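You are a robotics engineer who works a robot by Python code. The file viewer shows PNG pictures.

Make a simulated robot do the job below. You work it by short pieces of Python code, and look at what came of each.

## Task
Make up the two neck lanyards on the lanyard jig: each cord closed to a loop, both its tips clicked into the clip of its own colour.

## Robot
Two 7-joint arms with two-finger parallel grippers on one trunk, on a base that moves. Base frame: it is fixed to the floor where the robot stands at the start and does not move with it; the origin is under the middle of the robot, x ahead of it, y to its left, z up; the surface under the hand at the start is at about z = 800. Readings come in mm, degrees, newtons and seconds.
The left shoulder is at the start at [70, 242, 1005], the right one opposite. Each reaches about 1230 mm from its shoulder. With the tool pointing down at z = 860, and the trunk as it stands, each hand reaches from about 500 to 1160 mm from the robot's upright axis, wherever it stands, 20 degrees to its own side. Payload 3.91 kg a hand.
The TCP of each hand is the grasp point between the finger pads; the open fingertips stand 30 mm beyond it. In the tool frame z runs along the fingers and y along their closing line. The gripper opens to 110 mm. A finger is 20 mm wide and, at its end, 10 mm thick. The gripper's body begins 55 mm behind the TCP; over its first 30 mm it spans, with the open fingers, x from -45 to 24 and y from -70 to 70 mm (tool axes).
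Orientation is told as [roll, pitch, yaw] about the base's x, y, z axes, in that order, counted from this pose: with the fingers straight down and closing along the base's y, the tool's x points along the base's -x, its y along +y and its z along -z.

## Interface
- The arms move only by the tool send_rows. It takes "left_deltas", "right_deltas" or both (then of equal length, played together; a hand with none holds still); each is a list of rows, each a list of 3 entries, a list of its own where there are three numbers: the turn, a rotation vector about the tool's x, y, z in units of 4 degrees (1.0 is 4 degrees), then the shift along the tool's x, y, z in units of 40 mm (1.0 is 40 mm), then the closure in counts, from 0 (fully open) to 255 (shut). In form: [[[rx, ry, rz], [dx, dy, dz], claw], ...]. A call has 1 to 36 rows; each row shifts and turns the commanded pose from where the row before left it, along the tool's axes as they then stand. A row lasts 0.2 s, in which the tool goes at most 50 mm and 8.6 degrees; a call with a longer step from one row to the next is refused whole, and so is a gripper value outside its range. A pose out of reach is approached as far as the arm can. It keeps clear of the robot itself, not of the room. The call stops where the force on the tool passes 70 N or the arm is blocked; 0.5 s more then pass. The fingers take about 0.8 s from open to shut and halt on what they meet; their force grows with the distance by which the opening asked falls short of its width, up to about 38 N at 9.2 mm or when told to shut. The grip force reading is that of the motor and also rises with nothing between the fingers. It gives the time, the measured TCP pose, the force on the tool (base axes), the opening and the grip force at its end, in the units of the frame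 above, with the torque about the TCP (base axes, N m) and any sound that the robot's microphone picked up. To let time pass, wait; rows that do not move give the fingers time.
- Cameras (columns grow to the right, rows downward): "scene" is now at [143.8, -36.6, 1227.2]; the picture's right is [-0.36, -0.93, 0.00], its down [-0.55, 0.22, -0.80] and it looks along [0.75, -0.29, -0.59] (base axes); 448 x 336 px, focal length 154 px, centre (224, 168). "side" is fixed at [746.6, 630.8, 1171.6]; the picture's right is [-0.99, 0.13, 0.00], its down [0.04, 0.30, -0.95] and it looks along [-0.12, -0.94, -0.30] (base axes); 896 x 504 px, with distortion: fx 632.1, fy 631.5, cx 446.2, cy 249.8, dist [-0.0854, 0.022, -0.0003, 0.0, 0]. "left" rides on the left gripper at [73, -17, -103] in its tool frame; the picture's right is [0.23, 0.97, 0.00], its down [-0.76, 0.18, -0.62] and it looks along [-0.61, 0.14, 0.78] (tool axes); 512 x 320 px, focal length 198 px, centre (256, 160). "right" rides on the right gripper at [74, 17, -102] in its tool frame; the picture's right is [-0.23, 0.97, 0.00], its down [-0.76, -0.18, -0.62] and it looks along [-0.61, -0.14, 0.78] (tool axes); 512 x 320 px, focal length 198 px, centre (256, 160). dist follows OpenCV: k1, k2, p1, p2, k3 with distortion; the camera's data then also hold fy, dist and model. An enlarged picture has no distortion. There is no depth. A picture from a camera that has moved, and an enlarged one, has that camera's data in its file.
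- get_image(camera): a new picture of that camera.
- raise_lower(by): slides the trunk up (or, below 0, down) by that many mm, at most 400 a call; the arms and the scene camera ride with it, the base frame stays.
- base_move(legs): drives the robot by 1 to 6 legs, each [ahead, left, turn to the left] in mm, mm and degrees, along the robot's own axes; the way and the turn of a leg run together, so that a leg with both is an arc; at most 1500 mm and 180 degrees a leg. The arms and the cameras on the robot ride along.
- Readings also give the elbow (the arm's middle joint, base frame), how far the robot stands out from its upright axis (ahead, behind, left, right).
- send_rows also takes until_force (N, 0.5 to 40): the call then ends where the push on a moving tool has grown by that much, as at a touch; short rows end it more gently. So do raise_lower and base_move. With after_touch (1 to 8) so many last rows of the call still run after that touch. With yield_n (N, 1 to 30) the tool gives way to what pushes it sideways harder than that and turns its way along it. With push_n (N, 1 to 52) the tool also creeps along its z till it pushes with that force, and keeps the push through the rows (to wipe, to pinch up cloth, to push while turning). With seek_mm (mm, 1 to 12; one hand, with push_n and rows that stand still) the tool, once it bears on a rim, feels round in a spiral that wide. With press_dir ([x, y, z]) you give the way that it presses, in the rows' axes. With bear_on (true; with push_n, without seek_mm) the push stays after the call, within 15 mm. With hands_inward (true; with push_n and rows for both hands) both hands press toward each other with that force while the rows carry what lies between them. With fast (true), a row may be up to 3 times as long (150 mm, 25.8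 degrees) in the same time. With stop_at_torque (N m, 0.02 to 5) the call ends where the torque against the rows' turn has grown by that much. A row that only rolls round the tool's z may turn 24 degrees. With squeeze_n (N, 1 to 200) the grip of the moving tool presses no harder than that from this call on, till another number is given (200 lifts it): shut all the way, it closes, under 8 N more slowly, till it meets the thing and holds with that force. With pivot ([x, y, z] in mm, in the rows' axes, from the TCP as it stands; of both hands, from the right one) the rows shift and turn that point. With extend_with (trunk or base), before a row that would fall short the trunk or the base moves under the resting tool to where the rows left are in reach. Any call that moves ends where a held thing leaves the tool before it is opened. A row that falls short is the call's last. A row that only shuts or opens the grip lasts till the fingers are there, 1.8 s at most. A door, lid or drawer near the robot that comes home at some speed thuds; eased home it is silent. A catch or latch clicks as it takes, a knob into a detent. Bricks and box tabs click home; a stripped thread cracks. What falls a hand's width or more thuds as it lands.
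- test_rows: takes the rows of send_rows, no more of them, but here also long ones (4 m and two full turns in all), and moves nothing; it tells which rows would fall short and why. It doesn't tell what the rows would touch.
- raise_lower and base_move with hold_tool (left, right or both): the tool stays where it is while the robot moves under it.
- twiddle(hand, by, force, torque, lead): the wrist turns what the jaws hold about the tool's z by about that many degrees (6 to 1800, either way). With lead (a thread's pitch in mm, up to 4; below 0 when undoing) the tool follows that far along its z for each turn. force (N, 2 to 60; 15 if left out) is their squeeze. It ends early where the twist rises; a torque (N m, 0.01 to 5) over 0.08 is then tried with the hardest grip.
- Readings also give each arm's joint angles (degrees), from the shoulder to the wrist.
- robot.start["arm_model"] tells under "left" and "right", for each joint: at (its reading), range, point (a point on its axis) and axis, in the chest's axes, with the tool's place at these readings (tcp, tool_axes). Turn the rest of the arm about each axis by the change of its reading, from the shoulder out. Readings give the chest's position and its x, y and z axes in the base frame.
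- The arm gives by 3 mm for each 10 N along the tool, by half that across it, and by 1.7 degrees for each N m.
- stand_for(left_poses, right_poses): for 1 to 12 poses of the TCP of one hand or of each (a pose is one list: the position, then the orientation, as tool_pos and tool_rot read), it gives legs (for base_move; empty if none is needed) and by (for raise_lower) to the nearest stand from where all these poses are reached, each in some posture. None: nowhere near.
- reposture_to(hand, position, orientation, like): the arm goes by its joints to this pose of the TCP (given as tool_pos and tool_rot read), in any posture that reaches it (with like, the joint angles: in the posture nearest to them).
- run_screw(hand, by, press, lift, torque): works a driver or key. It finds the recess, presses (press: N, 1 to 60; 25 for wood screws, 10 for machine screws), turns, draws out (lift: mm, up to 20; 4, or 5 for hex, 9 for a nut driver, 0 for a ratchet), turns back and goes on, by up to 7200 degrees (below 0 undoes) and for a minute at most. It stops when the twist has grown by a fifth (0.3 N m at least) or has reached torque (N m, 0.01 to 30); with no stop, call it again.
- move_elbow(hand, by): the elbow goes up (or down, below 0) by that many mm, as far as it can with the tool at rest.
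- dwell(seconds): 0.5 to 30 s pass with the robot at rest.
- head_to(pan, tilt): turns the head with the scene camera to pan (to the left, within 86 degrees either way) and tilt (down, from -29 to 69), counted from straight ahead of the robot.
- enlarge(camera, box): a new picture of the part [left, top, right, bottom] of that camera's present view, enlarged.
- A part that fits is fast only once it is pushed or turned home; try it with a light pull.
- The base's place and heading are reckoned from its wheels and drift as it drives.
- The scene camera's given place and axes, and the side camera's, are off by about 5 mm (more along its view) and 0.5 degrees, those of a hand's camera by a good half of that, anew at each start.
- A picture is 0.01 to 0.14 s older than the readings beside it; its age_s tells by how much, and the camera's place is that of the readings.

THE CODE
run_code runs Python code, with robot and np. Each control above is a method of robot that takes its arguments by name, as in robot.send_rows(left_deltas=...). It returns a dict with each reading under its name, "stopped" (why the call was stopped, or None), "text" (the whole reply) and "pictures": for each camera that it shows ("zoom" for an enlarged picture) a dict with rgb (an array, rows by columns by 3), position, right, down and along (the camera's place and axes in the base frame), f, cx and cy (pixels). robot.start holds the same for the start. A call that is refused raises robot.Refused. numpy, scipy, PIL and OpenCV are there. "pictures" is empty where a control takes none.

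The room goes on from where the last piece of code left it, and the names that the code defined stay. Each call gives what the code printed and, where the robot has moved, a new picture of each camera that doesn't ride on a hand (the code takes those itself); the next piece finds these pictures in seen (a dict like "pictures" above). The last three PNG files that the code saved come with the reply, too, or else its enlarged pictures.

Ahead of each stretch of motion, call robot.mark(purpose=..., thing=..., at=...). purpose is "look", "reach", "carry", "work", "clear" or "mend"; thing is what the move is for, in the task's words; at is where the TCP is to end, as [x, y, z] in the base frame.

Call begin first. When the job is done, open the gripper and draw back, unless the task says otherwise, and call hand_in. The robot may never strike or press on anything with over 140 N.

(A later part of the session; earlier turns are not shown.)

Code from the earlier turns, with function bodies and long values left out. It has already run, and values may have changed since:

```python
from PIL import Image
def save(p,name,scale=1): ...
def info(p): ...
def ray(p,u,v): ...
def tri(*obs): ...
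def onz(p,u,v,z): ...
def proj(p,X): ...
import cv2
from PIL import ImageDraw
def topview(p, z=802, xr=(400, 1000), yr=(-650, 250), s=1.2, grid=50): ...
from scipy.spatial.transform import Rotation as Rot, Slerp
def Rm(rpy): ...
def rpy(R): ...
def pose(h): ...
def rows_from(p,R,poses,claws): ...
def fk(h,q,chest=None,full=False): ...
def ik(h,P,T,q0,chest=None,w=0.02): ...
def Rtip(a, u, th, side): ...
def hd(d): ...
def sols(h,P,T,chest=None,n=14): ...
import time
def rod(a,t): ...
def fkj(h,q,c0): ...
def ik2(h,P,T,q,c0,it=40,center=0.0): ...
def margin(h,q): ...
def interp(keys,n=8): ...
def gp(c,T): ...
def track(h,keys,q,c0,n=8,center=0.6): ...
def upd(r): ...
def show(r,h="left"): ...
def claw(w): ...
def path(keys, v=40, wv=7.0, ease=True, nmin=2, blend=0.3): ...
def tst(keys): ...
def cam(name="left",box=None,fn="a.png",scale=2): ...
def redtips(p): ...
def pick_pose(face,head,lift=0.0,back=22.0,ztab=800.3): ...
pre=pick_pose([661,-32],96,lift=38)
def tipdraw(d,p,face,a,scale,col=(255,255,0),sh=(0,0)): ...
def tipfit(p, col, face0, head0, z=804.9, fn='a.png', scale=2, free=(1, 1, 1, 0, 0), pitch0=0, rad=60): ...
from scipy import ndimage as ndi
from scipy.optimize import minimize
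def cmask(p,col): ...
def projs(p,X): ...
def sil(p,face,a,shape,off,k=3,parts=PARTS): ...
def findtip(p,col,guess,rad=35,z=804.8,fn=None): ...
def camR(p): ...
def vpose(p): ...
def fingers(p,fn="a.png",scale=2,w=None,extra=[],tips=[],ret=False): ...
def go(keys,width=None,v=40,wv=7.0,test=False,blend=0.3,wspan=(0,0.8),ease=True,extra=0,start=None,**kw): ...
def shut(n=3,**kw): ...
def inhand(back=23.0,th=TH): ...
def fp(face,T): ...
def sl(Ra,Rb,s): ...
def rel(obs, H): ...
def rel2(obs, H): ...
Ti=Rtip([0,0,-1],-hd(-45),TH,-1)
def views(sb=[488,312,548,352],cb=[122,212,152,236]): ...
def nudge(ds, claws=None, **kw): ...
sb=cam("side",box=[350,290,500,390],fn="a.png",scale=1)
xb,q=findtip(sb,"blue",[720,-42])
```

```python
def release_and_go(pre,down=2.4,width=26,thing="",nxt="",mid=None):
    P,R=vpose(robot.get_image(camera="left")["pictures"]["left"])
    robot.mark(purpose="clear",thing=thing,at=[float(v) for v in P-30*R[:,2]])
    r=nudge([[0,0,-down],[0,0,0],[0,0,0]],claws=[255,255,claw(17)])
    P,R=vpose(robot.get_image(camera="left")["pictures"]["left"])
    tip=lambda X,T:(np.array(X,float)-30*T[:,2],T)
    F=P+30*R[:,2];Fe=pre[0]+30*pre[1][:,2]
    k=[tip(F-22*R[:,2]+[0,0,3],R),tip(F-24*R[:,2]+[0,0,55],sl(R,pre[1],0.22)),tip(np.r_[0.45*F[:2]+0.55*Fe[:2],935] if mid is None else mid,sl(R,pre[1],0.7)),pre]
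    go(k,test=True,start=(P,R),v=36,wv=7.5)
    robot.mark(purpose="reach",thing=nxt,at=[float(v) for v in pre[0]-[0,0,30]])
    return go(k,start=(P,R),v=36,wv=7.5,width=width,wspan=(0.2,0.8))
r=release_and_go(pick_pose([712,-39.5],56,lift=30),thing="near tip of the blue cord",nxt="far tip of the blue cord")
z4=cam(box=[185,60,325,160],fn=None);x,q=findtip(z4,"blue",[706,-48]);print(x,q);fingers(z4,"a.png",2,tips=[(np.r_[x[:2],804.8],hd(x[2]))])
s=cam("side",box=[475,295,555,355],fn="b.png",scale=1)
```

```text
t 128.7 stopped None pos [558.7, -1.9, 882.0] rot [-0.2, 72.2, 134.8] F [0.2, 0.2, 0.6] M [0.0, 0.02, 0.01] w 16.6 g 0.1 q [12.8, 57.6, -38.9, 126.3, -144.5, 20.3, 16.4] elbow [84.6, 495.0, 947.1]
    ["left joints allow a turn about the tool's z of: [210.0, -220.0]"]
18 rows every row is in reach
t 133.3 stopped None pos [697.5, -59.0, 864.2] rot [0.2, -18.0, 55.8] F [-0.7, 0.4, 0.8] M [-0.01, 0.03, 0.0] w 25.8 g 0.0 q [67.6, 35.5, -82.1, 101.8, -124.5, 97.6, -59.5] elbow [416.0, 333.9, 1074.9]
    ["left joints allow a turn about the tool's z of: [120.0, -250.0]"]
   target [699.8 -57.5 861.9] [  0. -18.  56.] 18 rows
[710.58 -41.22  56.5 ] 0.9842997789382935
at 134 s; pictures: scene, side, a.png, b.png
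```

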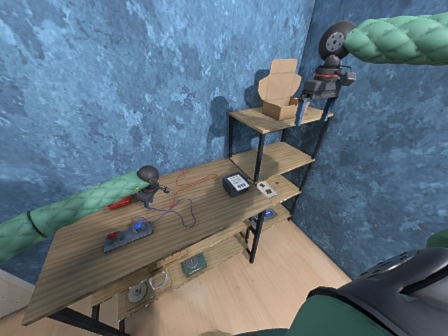

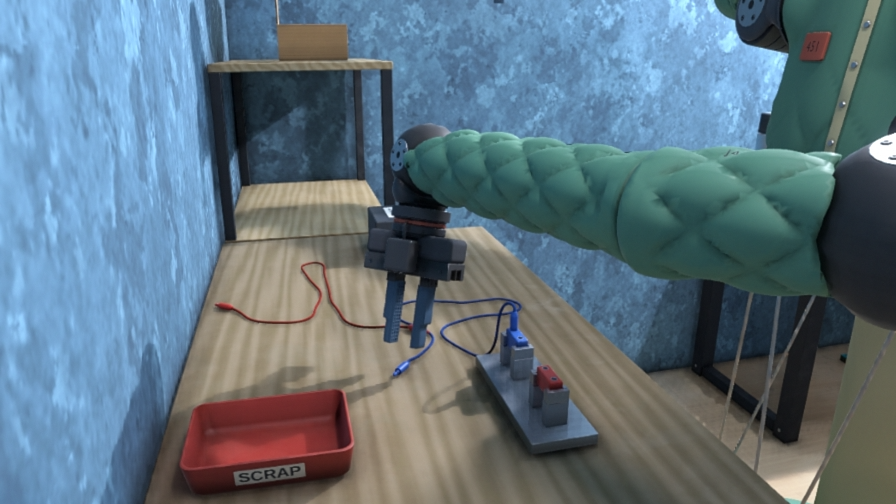

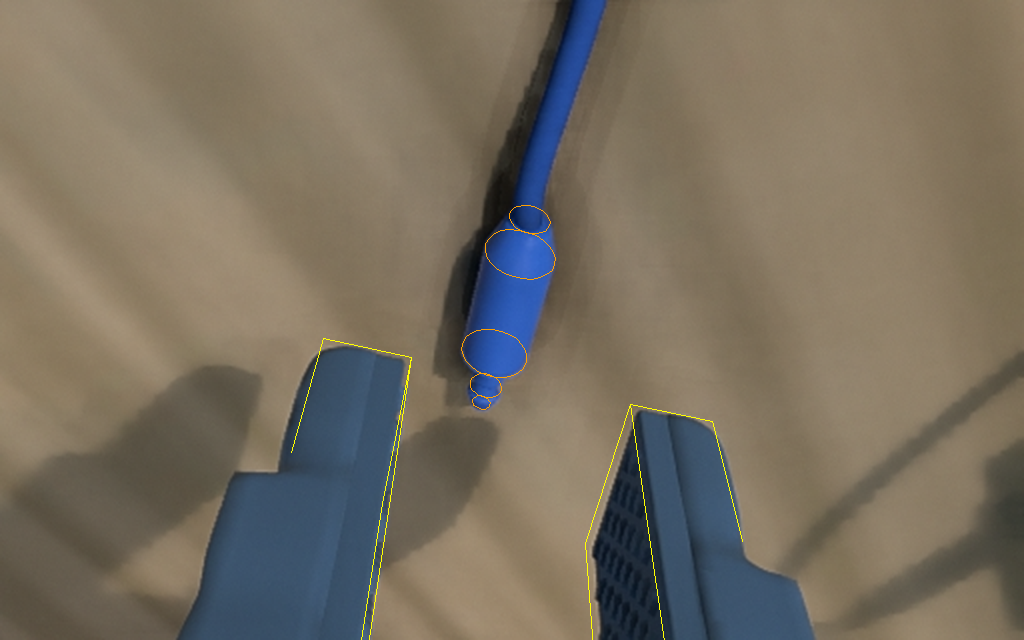

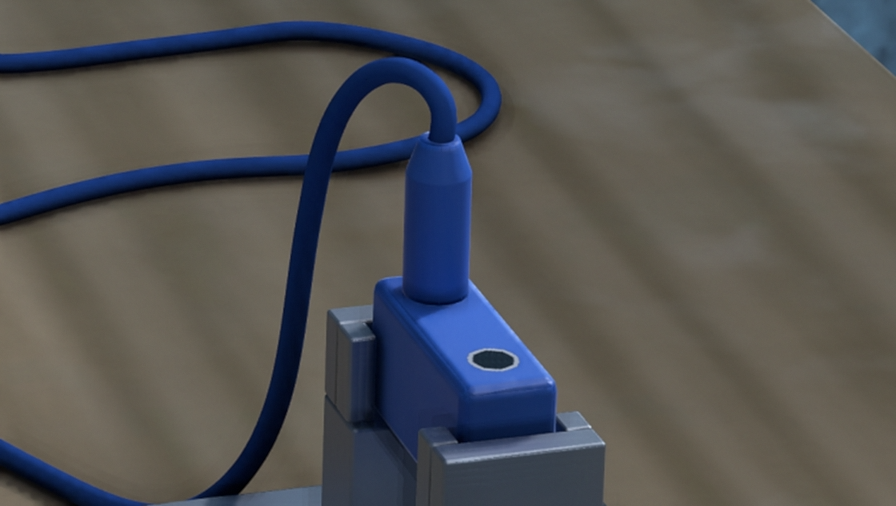

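```python
def gap(p,x):
    P,R=vpose(p);Cm=P+10*R[:,0]+30*R[:,2];a=-R[:,0].copy();a[2]=0;a/=np.linalg.norm(a);c=np.r_[x[:2],0]-Cm
    dh=(x[2]-np.degrees(np.arctan2(a[1],a[0]))+180)%360-180
    return float(c@a),float((c-12*hd(x[2]))@np.cross([0,0,1],a)),float(dh),float(Cm[2])
def grab(col,z4,x,back=21.5,width=None):
    r=go([pick_pose(x[:2],x[2],lift=5,back=back)],v=14,start=vpose(z4),width=width)
    z5=cam(box=[200,85,310,175],fn=None);x5,q=findtip(z5,col,x[:2]-10*hd(x[2])[:2]);print(x5,q,gap(z5,x5))
    fingers(z5,"a.png",2,tips=[(np.r_[x5[:2],804.8],hd(x5[2]))])
    g=gap(z5,x5)
    if q<0.85 or abs(g[1])>6 or abs(g[2])>20: print("check");return None
    P,R=vpose(z5);hh=x5[2]-g[2]*(0.0 if abs(g[2])>4 else 1.0)
    r=go([pick_pose(x5[:2],hh,lift=min(1.5,g[3]-800.3),back=back),pick_pose(x5[:2],hh,lift=-5,back=back)],v=2.0,ease=False,blend=0,until_force=2.5,start=(P,R))
    z6=cam(box=[200,85,310,175],fn=None);P,R=vpose(z6);zt=(P+10*R[:,0]+30*R[:,2])[2]+4.5
    x6,q=findtip(z6,col,x5[:2]-10*hd(x5[2])[:2],z=zt);g=gap(z6,x6);print(x6,q,g)
    fingers(z6,"a.png",2,tips=[(np.r_[x6[:2],zt],hd(x6[2]))])
    if not r["stopped"] or q<0.85 or not(20<g[0]<24) or abs(g[1])>6: print("check");return None
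    shut();z7=cam(box=[215,115,295,175],fn=None);P,R=vpose(z7);F,A=inhand(g[0]+0.3);fingers(z7,"b.png",2,tips=[(P+R@F,R@A)]);return g[0]+0.3,z7
res=grab("blue",z4,x)
```

```text
t 137.9 stopped None pos [700.3, -59.5, 835.5] rot [-0.2, -18.1, 56.5] F [0.2, 0.9, -0.8] M [0.03, 0.01, 0.0] w 25.8 g 0.0 q [66.3, 35.1, -83.0, 100.4, -126.0, 95.8, -59.0] elbow [415.9, 331.3, 1063.0]
    ["left joints allow a turn about the tool's z of: [120.0, -250.0]"]
   target [698.8 -58.9 836.9] [  0.  -18.   56.5] 4 rows
[711.34 -41.64  56.27] 0.9814090728759766 (20.534741997841017, 1.1686716065429554, -0.23451469582573736, 805.2107908345964)
t 140.2 stopped stopped in row 5 (left hand): the force on the tool changed by as much as was asked; the commanded pose now lies on the row's line, as far along as the tool got pos [696.8, -60.7, 832.0] rot [-0.1, -18.0, 56.5] F [-1.3, -1.7, 2.3] M [-0.07, 0.08, 0.04] w 25.8 g 0.8 q [66.1, 34.9, -83.1, 100.3, -126.2, 95.6, -58.8] elbow [416.9, 327.1, 1060.2]
    ["left joints allow a turn about the tool's z of: [120.0, -250.0]", "stopped in row 5 (left hand): the force on the tool changed by as much as was asked; the commanded pose now lies on the row's line, as far along as the tool got"]
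   target [699.6 -59.4 826.9] [ -0.  -18.   56.5] 6 rows
[711.55 -40.8   56.38] 0.9845829010009766 (23.175236864728465, 0.7003528858647703, -0.22493338379487682, 800.5358672018775)
t 141.6 stopped None pos [697.1, -60.5, 832.0] rot [0.2, -18.6, 56.4] F [0.4, -0.3, -0.1] M [0.02, -0.04, -0.02] w 7.9 g 38.6 q [66.2, 34.8, -83.4, 100.2, -126.4, 96.0, -58.8] elbow [415.0, 329.4, 1061.4]
    ["left joints allow a turn about the tool's z of: [120.0, -250.0]"]
at 142 s; pictures: scene, side, a.png, b.png
```

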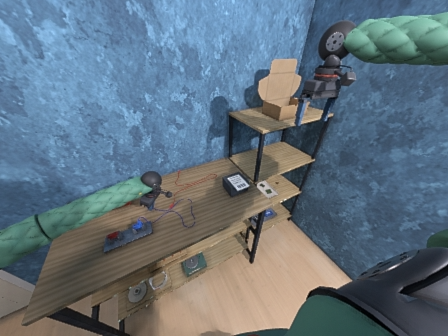

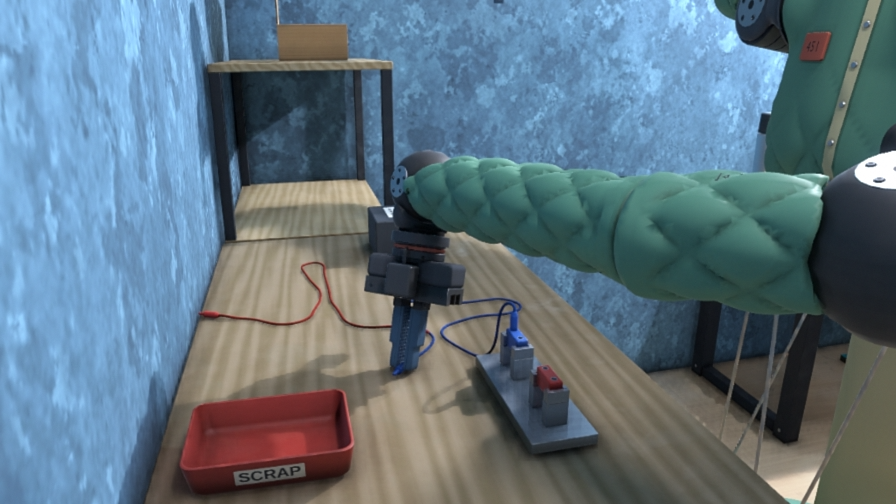

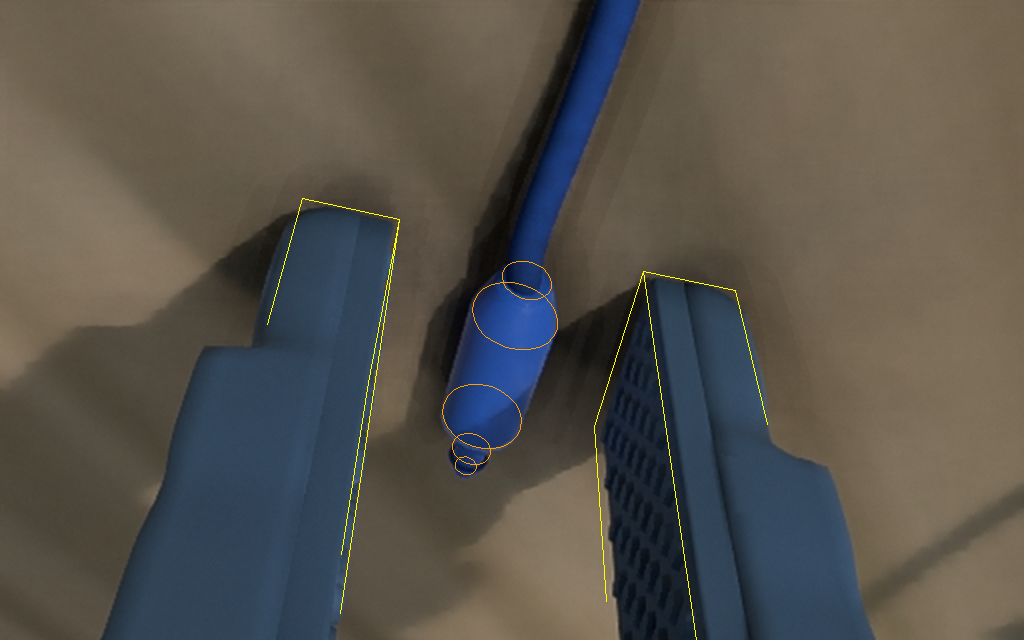

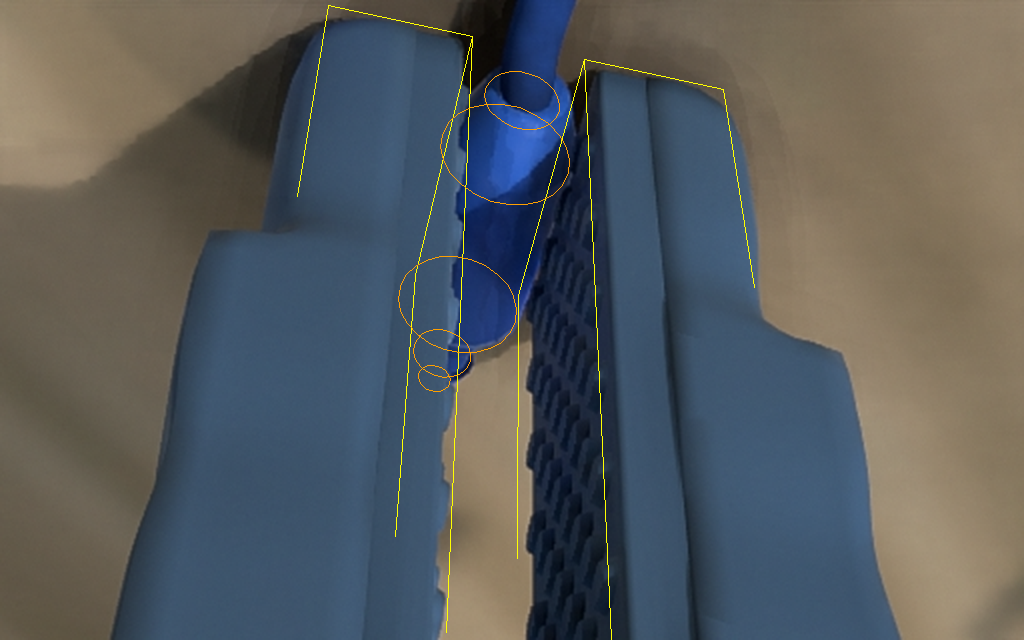

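```python
FT,AT=inhand(res[0]);P,R=vpose(res[1]);f0=P+R@FT
HB_L=np.array([574.0,4.4,858.0])
keys=[fp(f0+[-5,3,45],sl(R,Ti,0.08)),fp([650,5,895],sl(R,Ti,0.5)),fp([585,18,892],sl(R,Ti,0.92)),fp(HB_L+[0,0,17],Ti)]
go(keys,test=True,start=(P,R),v=28,wv=7)
robot.mark(purpose="carry",thing="far tip of the blue cord",at=[float(v) for v in fp(HB_L,Ti)[0]])
r=go(keys,start=(P,R),v=28,wv=7)
z8,s8,s9=views(sb=[490,312,550,352],cb=[120,212,150,236])
```

```text
19 rows every row is in reach
t 148.6 stopped None pos [553.4, 25.8, 896.2] rot [1.2, 72.2, 136.2] F [0.3, 0.4, 0.0] M [-0.03, -0.02, 0.0] w 7.9 g 37.9 q [10.6, 60.6, -35.4, 127.2, -138.9, 18.9, 13.2] elbow [70.6, 509.2, 974.1]
    ["left joints allow a turn about the tool's z of: [210.0, -220.0]"]
   target [554.8  23.6 898.2] [  0.  72. 135.] 19 rows
face [573.18   7.02 871.32] [  1.22  72.31 136.35] axis [  -0.06   -0.85 -100.  ]
at 150 s; pictures: scene, side, a.png, b.png, c.png
```

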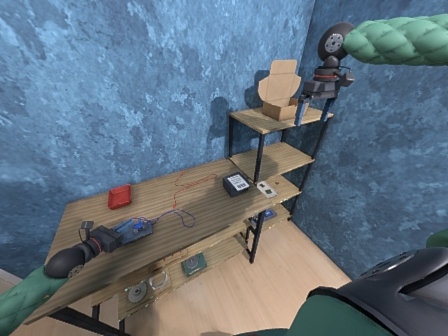

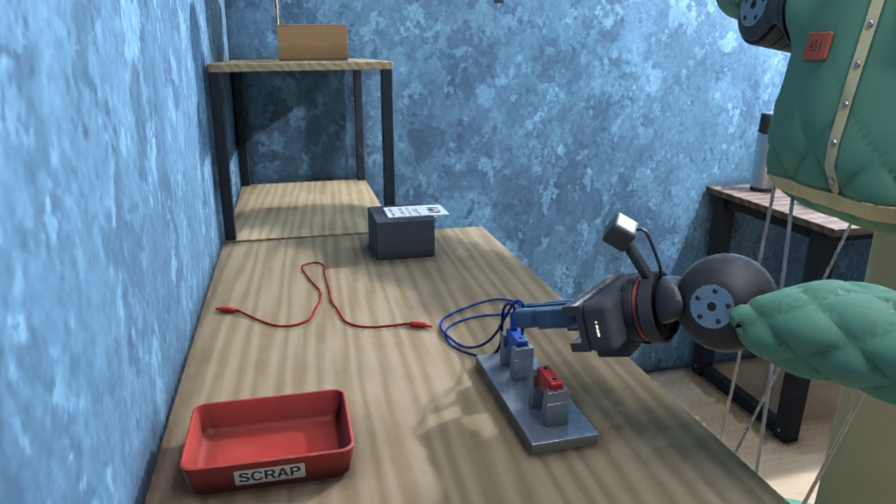

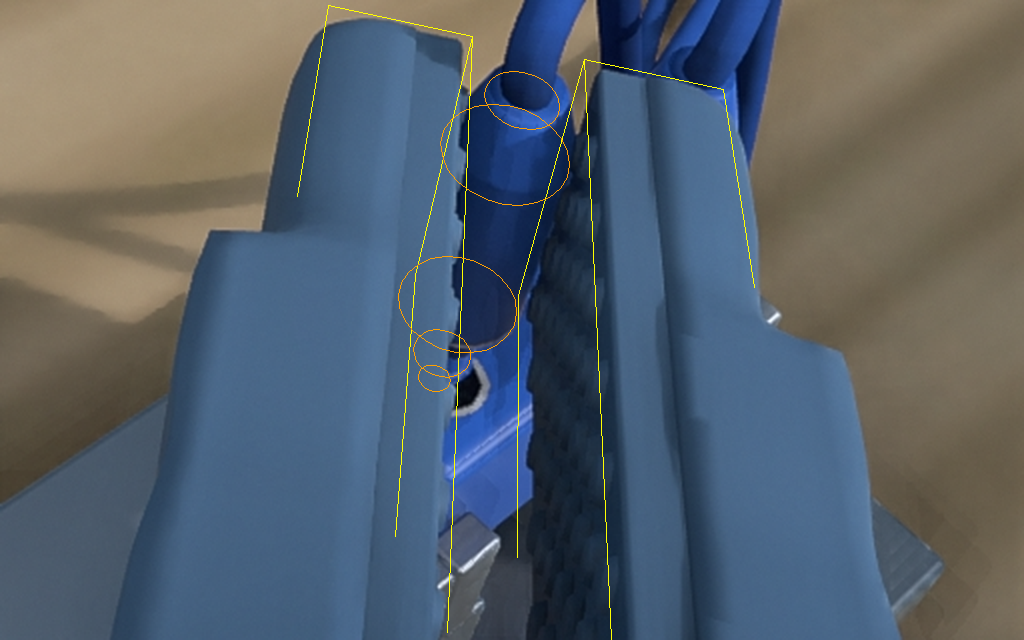

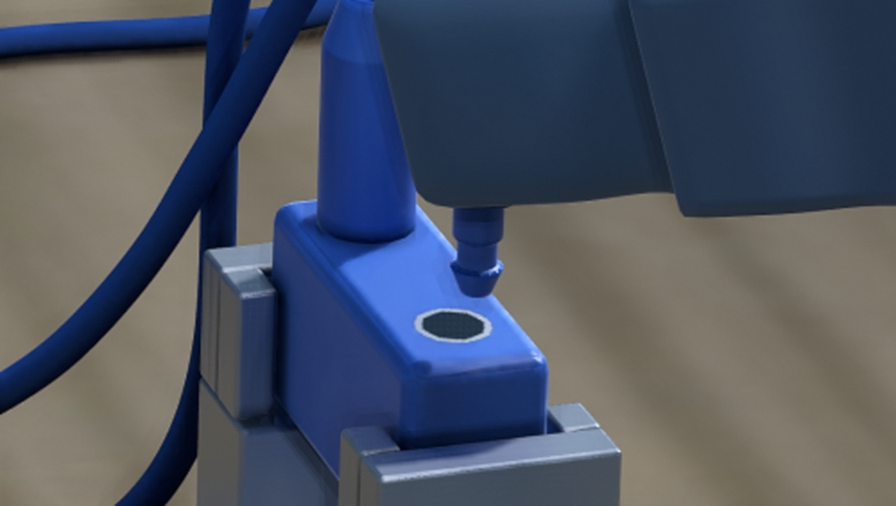

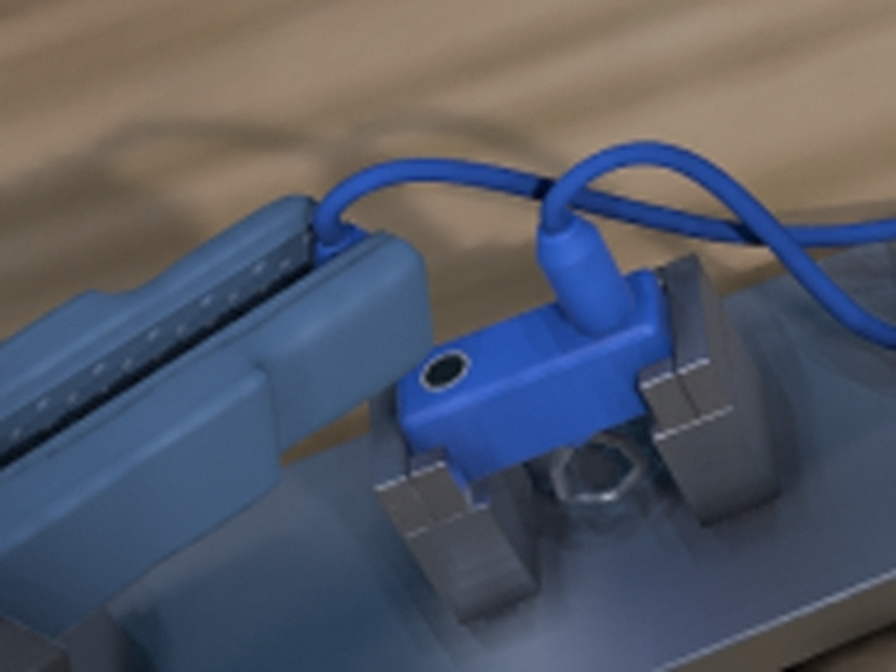

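```python
O1=(s8,(477,290),0,(453.5,326),1);O3=(s9,(331/2,238/2),33,(444/2,370/2),1);O2=(z8,(439/2,378/2),0,(449/2,384/2),1)
for o in([O1,O2],[O1,O3],[O1,O2,O3]): print(rel2(o,HB_L))
d=rel2([O1,O2,O3],HB_L)[0]
P,R=vpose(z8);f=P+R@FT-d+[0,0,1.8]
Ta=Rot.from_rotvec(np.cross(R@AT,[0,0,-1])).as_matrix()@R
r=go([fp(f,Ta)],start=(P,R),v=4,wv=4,extra=1)
z8,s8,s9=views(sb=[490,312,550,352],cb=[120,212,150,236])
```

```text
(array([-1.2 ,  3.32,  4.96]), [array([-0.06,  0.04, -0.05]), array([ 0.06, -0.04,  0.05])])
(array([-1.1 ,  3.77,  5.19]), [array([-0.07,  0.04, -0.05]), array([ 0.07, -0.04,  0.05])])
(array([-1.23,  3.64,  5.2 ]), [array([-0.17,  0.03,  0.03]), array([0.15, 0.11, 0.  ]), array([ 0.02, -0.14, -0.04])])
t 153.4 stopped None pos [556.9, 19.9, 893.7] rot [-0.8, 71.8, 134.4] F [1.0, -0.3, -0.1] M [0.01, -0.02, -0.01] w 7.9 g 37.6 q [10.8, 59.8, -35.6, 127.1, -139.4, 19.7, 12.8] elbow [75.4, 510.2, 967.4]
    ["left joints allow a turn about the tool's z of: [210.0, -220.0]"]
   target [555.2  22.5 891.1] [  0.    72.   135.19] 4 rows
face [575.6    2.93 868.9 ] [ -0.76  72.   134.45] axis [   0.29    0.29 -100.  ]
at 155 s; pictures: scene, side, a.png, b.png, c.png
```

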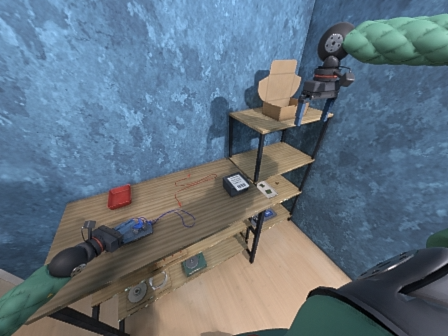

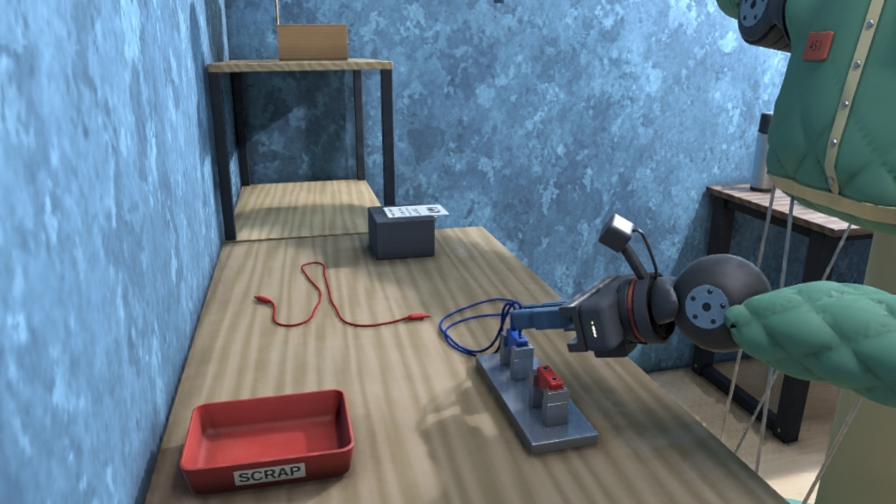

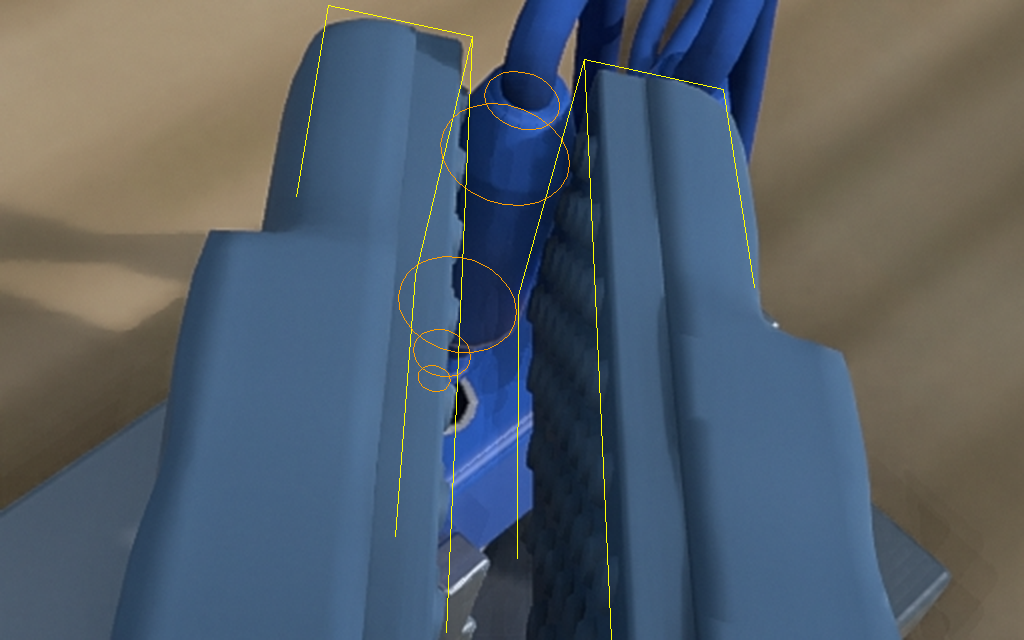

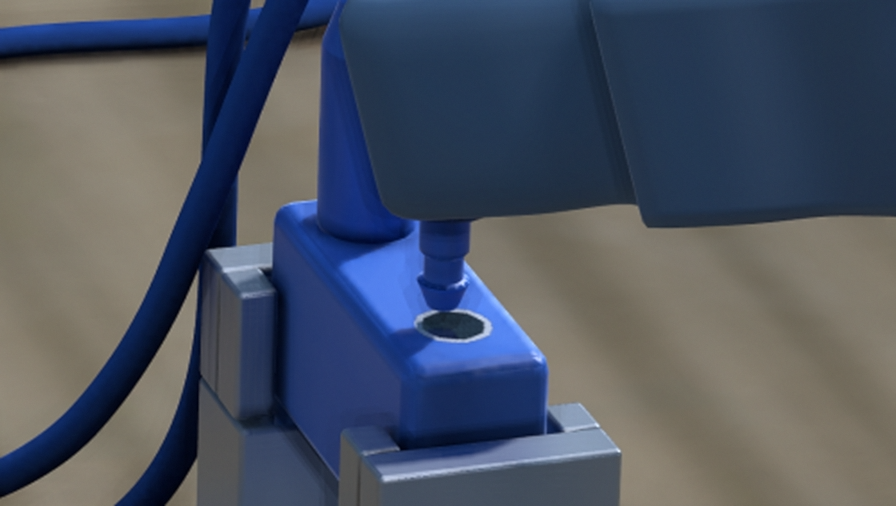

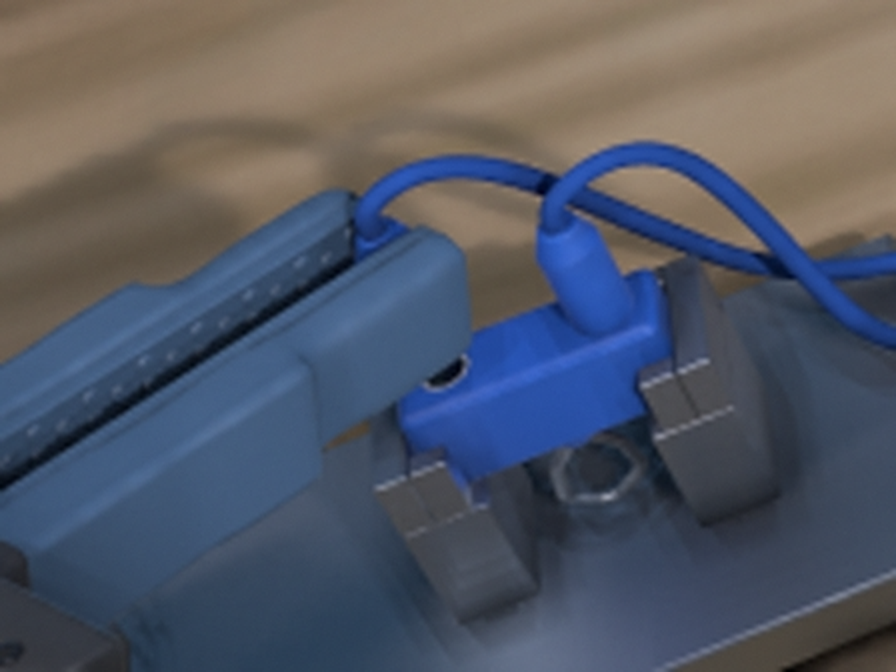

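```python
O1=(s8,(442,304),0,(453.5,326),1);O3=(s9,(372/2,232/2),33,(444/2,370/2),1);O2=(z8,(439/2,378/2),0,(437/2,404/2),1)
d,e=rel2([O1,O2,O3],HB_L);print(d,e)
assert np.hypot(d[0],d[1])<2.5
robot.mark(purpose="work",thing="far tip of the blue cord: click it into the blue clip",at=[556,21,881])
def press(d):
    D=d[2]+10+4.5
    r=nudge([[-d[0]*0.8,-d[1]*0.8,-min(0.8,max(0,d[2]-1))],[0,0,-0.7]]+[[0,0,-(D-1.5)/10]]*10,until_force=28)
    return r
r=press(d)
z8,s8,s9=views(sb=[490,312,550,352],cb=[120,212,150,236])
```

```text
[ 0.94 -0.65  1.83] [array([-0.02,  0.04, -0.07]), array([-0.12, -0.01, -0.05]), array([ 0.13, -0.02,  0.11])]
t 157.6 stopped None pos [554.6, 21.9, 882.8] rot [-1.1, 72.7, 134.0] F [-1.3, 1.3, 12.6] M [-0.22, -0.23, -0.03] w 7.9 g 38.3 q [9.8, 59.3, -35.8, 126.1, -139.8, 18.0, 11.7] elbow [68.8, 504.6, 959.6]
    ["left joints allow a turn about the tool's z of: [210.0, -220.0]", 'heard: snap']
face [573.99   2.18 856.47] [ -0.98  72.67 134.14] axis [  1.19  -0.47 -99.99]
at 159 s; pictures: scene, side, a.png, b.png, c.png
```

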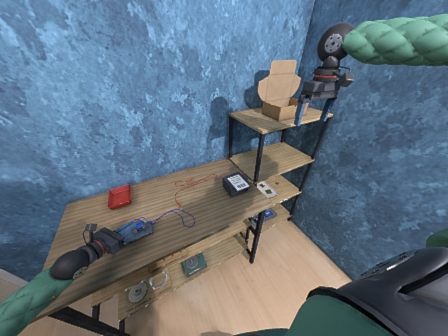

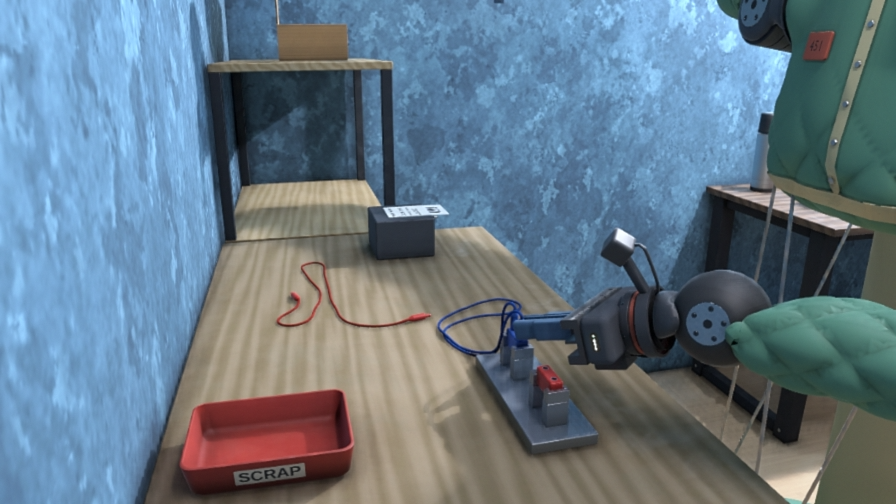

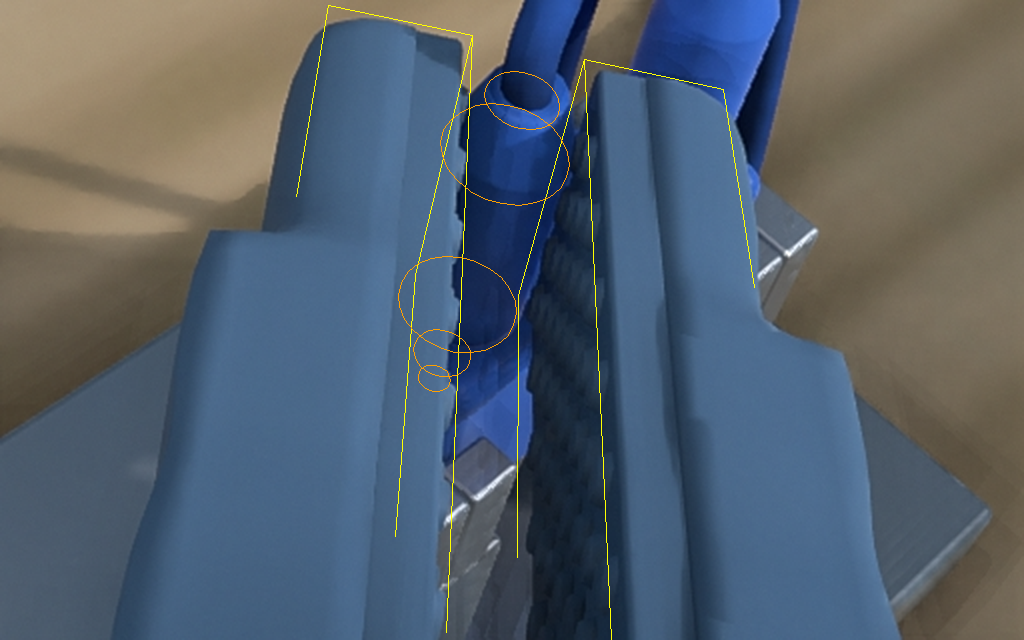

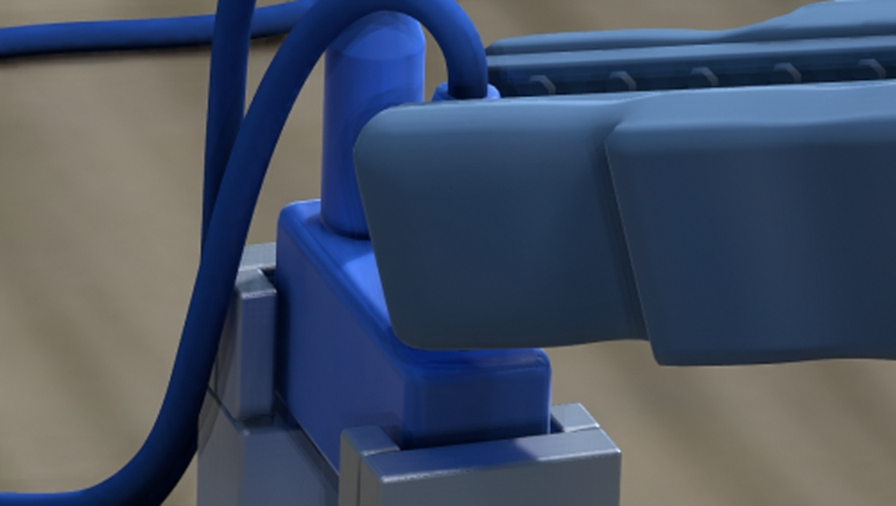

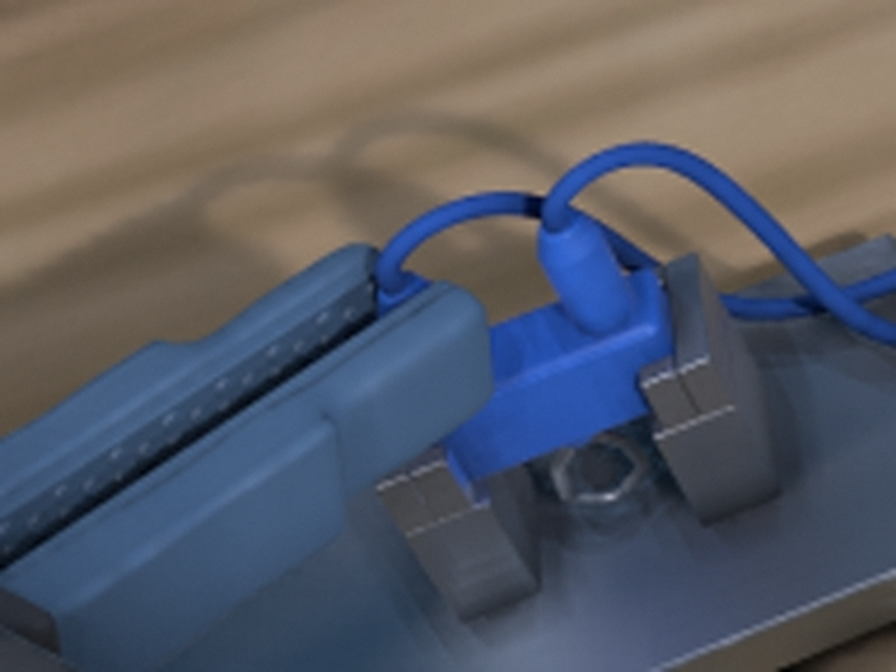

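```python
robot.mark(purpose="work",thing="far tip of the blue cord: light pull to check it",at=[555,22,886])
r=nudge([[0,0,2.0],[0,0,2.0],[0,0,1.5],[0,0,0]])
s=cam("side",box=[490,312,550,352],fn="a.png",scale=1)
sb=cam("side",box=[190,245,470,375],fn="b.png",scale=1)
sc2=cam("scene",box=[135,160,225,228],fn="c.png",scale=2)
print(findtip(sb,"red",[690,-190],rad=50))
```

```text
t 160.1 stopped None pos [554.9, 22.0, 881.8] rot [-1.0, 71.8, 134.3] F [0.6, 1.7, -1.0] M [0.11, 0.02, 0.06] w 7.9 g 37.8 q [9.9, 59.2, -35.5, 126.4, -139.8, 19.3, 11.9] elbow [69.1, 501.6, 961.4]
    ["left joints allow a turn about the tool's z of: [210.0, -220.0]"]
(array([ 741.05, -179.4 ,    5.69]), 0.4398157596588135)
at 162 s; pictures: scene, side, a.png, b.png, c.png
```

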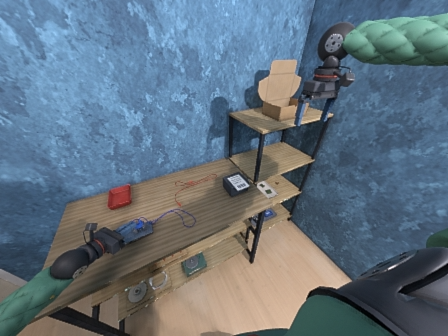

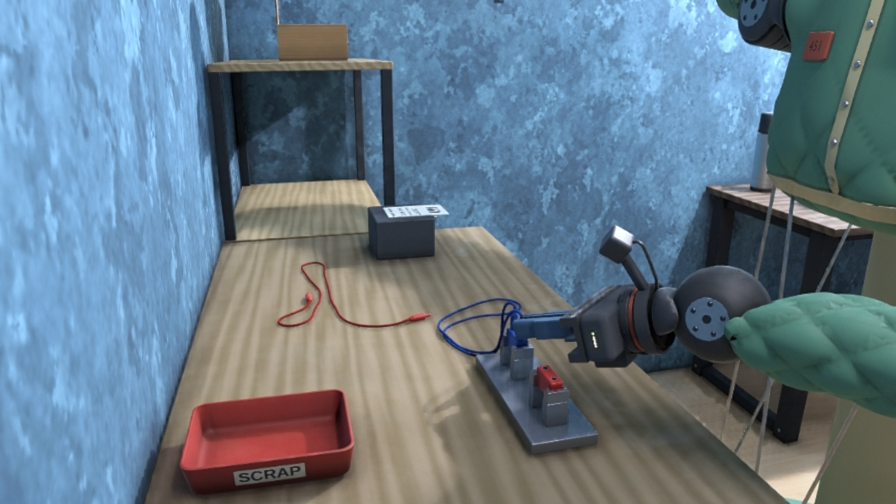

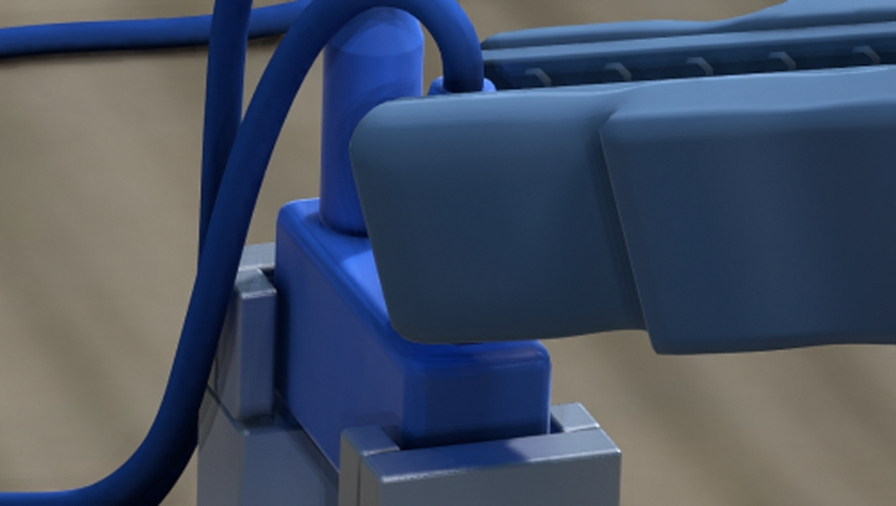

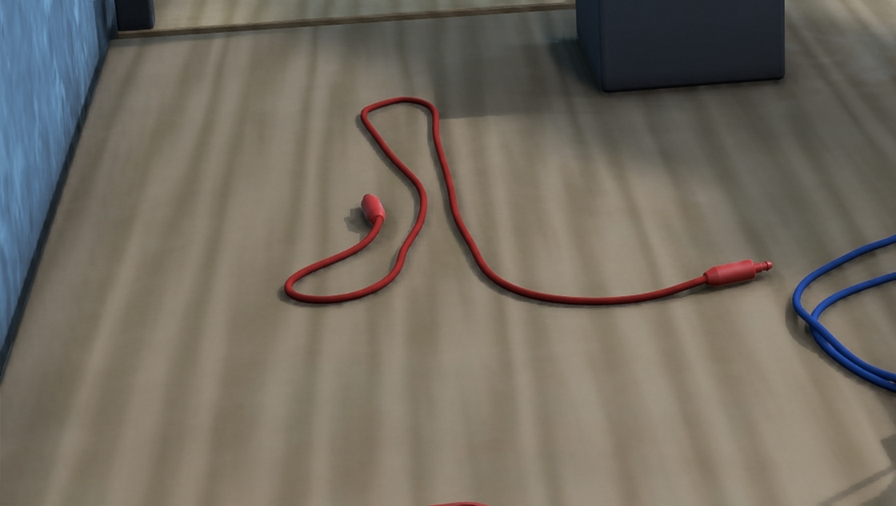

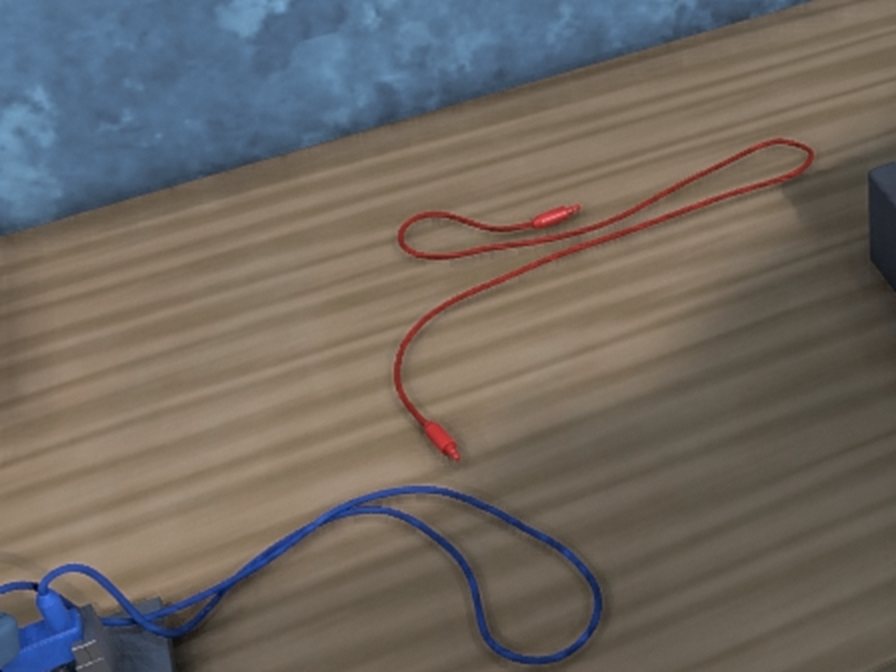

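```python
g=onz(sb,730,273,804.8);t0=time.time();xr,q=findtip(sb,"red",g[:2],rad=15,fn="a.png");print(g,xr,q,time.time()-t0)
HR_R=np.array([565.8,76.8,858.0]);HR_L=np.array([563.2,100.2,858.0])
pre=pick_pose(xr[:2]+[-4.5,4],xr[2],lift=30)
P,R=pose("left")
tst([(P+[-15,15,60],R),(np.array([630,-80,960]),sl(R,pre[1],0.7)),pre,fp([690,-100,900],sl(pre[1],Ti,0.3)),fp([640,50,910],sl(pre[1],Ti,0.7)),fp(HR_R,Ti)])
```

```text
Traceback (most recent call last):
  File "code49", line 2, in <module>
    g=onz(sb,730,273,804.8);t0=time.time();xr,q=findtip(sb,"red",g[:2],rad=15,fn="a.png");print(g,xr,q,time.time()-t0)
                                           ^^^^
TypeError: cannot unpack non-iterable NoneType object
at 162 s; pictures: none, as the robot has not moved
```

```python
print(g,sb["rgb"][273,730],sb["rgb"][268,730],sb["rgb"][279,730],sb["rgb"][300,730],sb["rgb"][287,730])
def findtip(p,col,guess,rad=35,z=804.8,fn=None,fev=70,hint=None):
    s=2.0;n=int(2*(rad+35)*s)
    X=guess[0]+(np.arange(n)[:,None]-n/2)/s+np.zeros((1,n));Y=guess[1]+(np.arange(n)[None,:]-n/2)/s+np.zeros((n,1))
    o=np.array(p["position"]);Dx,Dy,Dz=X-o[0],Y-o[1],z-o[2];dot=lambda v:Dx*v[0]+Dy*v[1]+Dz*v[2];zz=dot(p["along"])
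    U=(p["cx"]+p["f"]*dot(p["right"])/zz).astype(np.float32);V=(p["cy"]+p["f"]*dot(p["down"])/zz).astype(np.float32)
    m=cmask(p,col).astype(np.float32)
    # the barrel is the thick part in the picture itself
    dt=cv2.distanceTransform((m>0.5).astype(np.uint8),cv2.DIST_L2,5);dmm=cv2.remap(dt,U,V,cv2.INTER_LINEAR)*zz/p["f"]
    tv=cv2.remap(m,U,V,cv2.INTER_LINEAR)>0.5
    thick=(dmm>3.0)&(np.hypot(X-guess[0],Y-guess[1])<rad+15);lab,k=ndi.label(thick)
    cs=[(np.hypot(X[lab==i].mean()-guess[0],Y[lab==i].mean()-guess[1]),i) for i in range(1,k+1) if 40<(lab==i).sum()<2500]
    if not cs: return None,0
    i=min(cs)[1];Q=np.c_[X[lab==i],Y[lab==i]];c=Q.mean(0);ax=np.linalg.svd(Q-c,full_matrices=False)[2][0]
    al=(X-c[0])*ax[0]+(Y-c[1])*ax[1];rr=np.hypot(X-c[0],Y-c[1]);la=np.abs(-(X-c[0])*ax[1]+(Y-c[1])*ax[0])
    if hint is not None:
        if ax@hd(hint)[:2]<0: ax=-ax
    elif (tv&(al>24)&(al<32)&(la<9)).sum()>(tv&(al<-24)&(al>-32)&(la<9)).sum(): ax=-ax
    h0=np.degrees(np.arctan2(ax[1],ax[0]));f0=c+ax*9.5
    c3=np.r_[c,z];uvc=proj(p,c3);pr=int(28*p["f"]/((c3-p["position"])@p["along"]))
    x0,y0=max(0,int(uvc[0])-pr),max(0,int(uvc[1])-pr);sub=m[y0:int(uvc[1])+pr,x0:int(uvc[0])+pr];W=1-2*sub
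    def cost(x): return float((sil(p,np.array([x[0],x[1],z]),hd(x[2]),sub.shape,np.array([x0,y0]),k=2)*W).sum())
    x=np.array([f0[0],f0[1],h0]);res=minimize(cost,x,method="Nelder-Mead",options=dict(initial_simplex=np.vstack([x,x+np.diag([1.2,1.2,5])]),xatol=0.05,fatol=0.5,maxfev=fev))
    x=res.x;S=sil(p,np.array([x[0],x[1],z]),hd(x[2]),sub.shape,np.array([x0,y0]),k=2);q=float((S*sub).sum()/S.sum())
    if fn:
        im=Image.fromarray(p["rgb"].astype(np.uint8));im=im.resize((im.width*2,im.height*2),Image.LANCZOS);tipdraw(ImageDraw.Draw(im),p,[x[0],x[1],z],hd(x[2]),2);im.save(fn)
    return x,q
t0=time.time();xr,q=findtip(sb,"red",g[:2],rad=15);print(xr,q,time.time()-t0)
t0=time.time();print(findtip(z4,"blue",[706,-48]),time.time()-t0)
HR_R=np.array([565.8,76.8,858.0]);HR_L=np.array([563.2,100.2,858.0])
pre=pick_pose(xr[:2]+[-4.5,4],xr[2],lift=30)
P,R=pose("left")
tst([(P+[-15,15,60],R),(np.array([630,-80,960]),sl(R,pre[1],0.7)),pre,fp([690,-100,900],sl(pre[1],Ti,0.3)),fp([640,50,910],sl(pre[1],Ti,0.7)),fp(HR_R,Ti)])
```

```text
[ 679.32 -199.87  804.8 ] [151  62  65] [188  88  93] [78 21 19] [139 127 110] [50 42 35]
[ 670.03 -203.   -159.59] 0.9310116171836853 0.15093755722045898
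(array([710.54, -41.36,  56.47]), 0.9811583161354065) 0.0394740104675293
every row is in reach
at 164 s; pictures: scene, side
```

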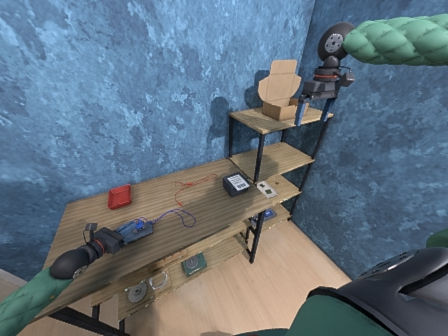

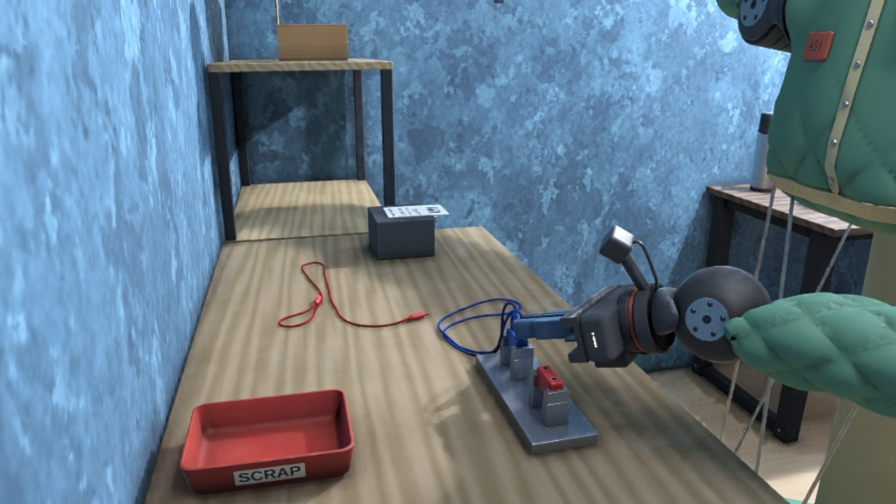

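```python
sb=cam("side",box=[370,290,470,346],fn=None);xr,q=findtip(sb,"red",[680,-200],rad=25);print(xr,q);assert q>0.85
r=release_and_go(pick_pose(xr[:2]+[-4.5,3.5],xr[2],lift=30),down=1.0,thing="far tip of the blue cord",nxt="near tip of the red cord",mid=[615,-80,940],width=28)
z4=cam(box=[185,60,325,160],fn=None);x,q=findtip(z4,"red",xr[:2]-10*hd(xr[2])[:2]);print(x,q);fingers(z4,"a.png",2,tips=[(np.r_[x[:2],804.8],hd(x[2]))])
s=cam("side",box=[475,295,555,355],fn="b.png",scale=1)
```

```text
[ 670.23 -215.1  -153.99] 0.9371572136878967
t 168.2 stopped None pos [554.4, 20.8, 882.0] rot [-1.2, 71.7, 134.2] F [-0.7, 0.0, -0.3] M [-0.02, 0.01, 0.03] w 16.7 g 0.0 q [9.8, 59.1, -35.5, 126.4, -139.9, 19.4, 11.9] elbow [69.7, 502.2, 956.0]
    ["left joints allow a turn about the tool's z of: [210.0, -220.0]"]
18 rows every row is in reach
t 172.7 stopped None pos [683.8, -202.6, 862.6] rot [-0.1, -18.3, -154.2] F [-0.5, 0.0, 0.5] M [-0.01, 0.03, -0.02] w 27.9 g 0.0 q [58.3, 22.4, -65.3, 88.2, -101.6, 100.7, 86.0] elbow [433.8, 228.7, 988.6]
    ["left joints allow a turn about the tool's z of: [250.0, -90.0]"]
   target [ 685.3 -202.1  861.9] [   0.    -18.   -153.99] 18 rows
None 0
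Traceback (most recent call last):
  File "code51", line 4, in <module>
    z4=cam(box=[185,60,325,160],fn=None);x,q=findtip(z4,"red",xr[:2]-10*hd(xr[2])[:2]);print(x,q);fingers(z4,"a.png",2,tips=[(np.r_[x[:2],804.8],hd(x[2]))])
                                                                                                                                    ~^^^^
TypeError: 'NoneType' object is not subscriptable
at 173 s; pictures: scene, side, 180_zoom.png, 186_zoom.png
```

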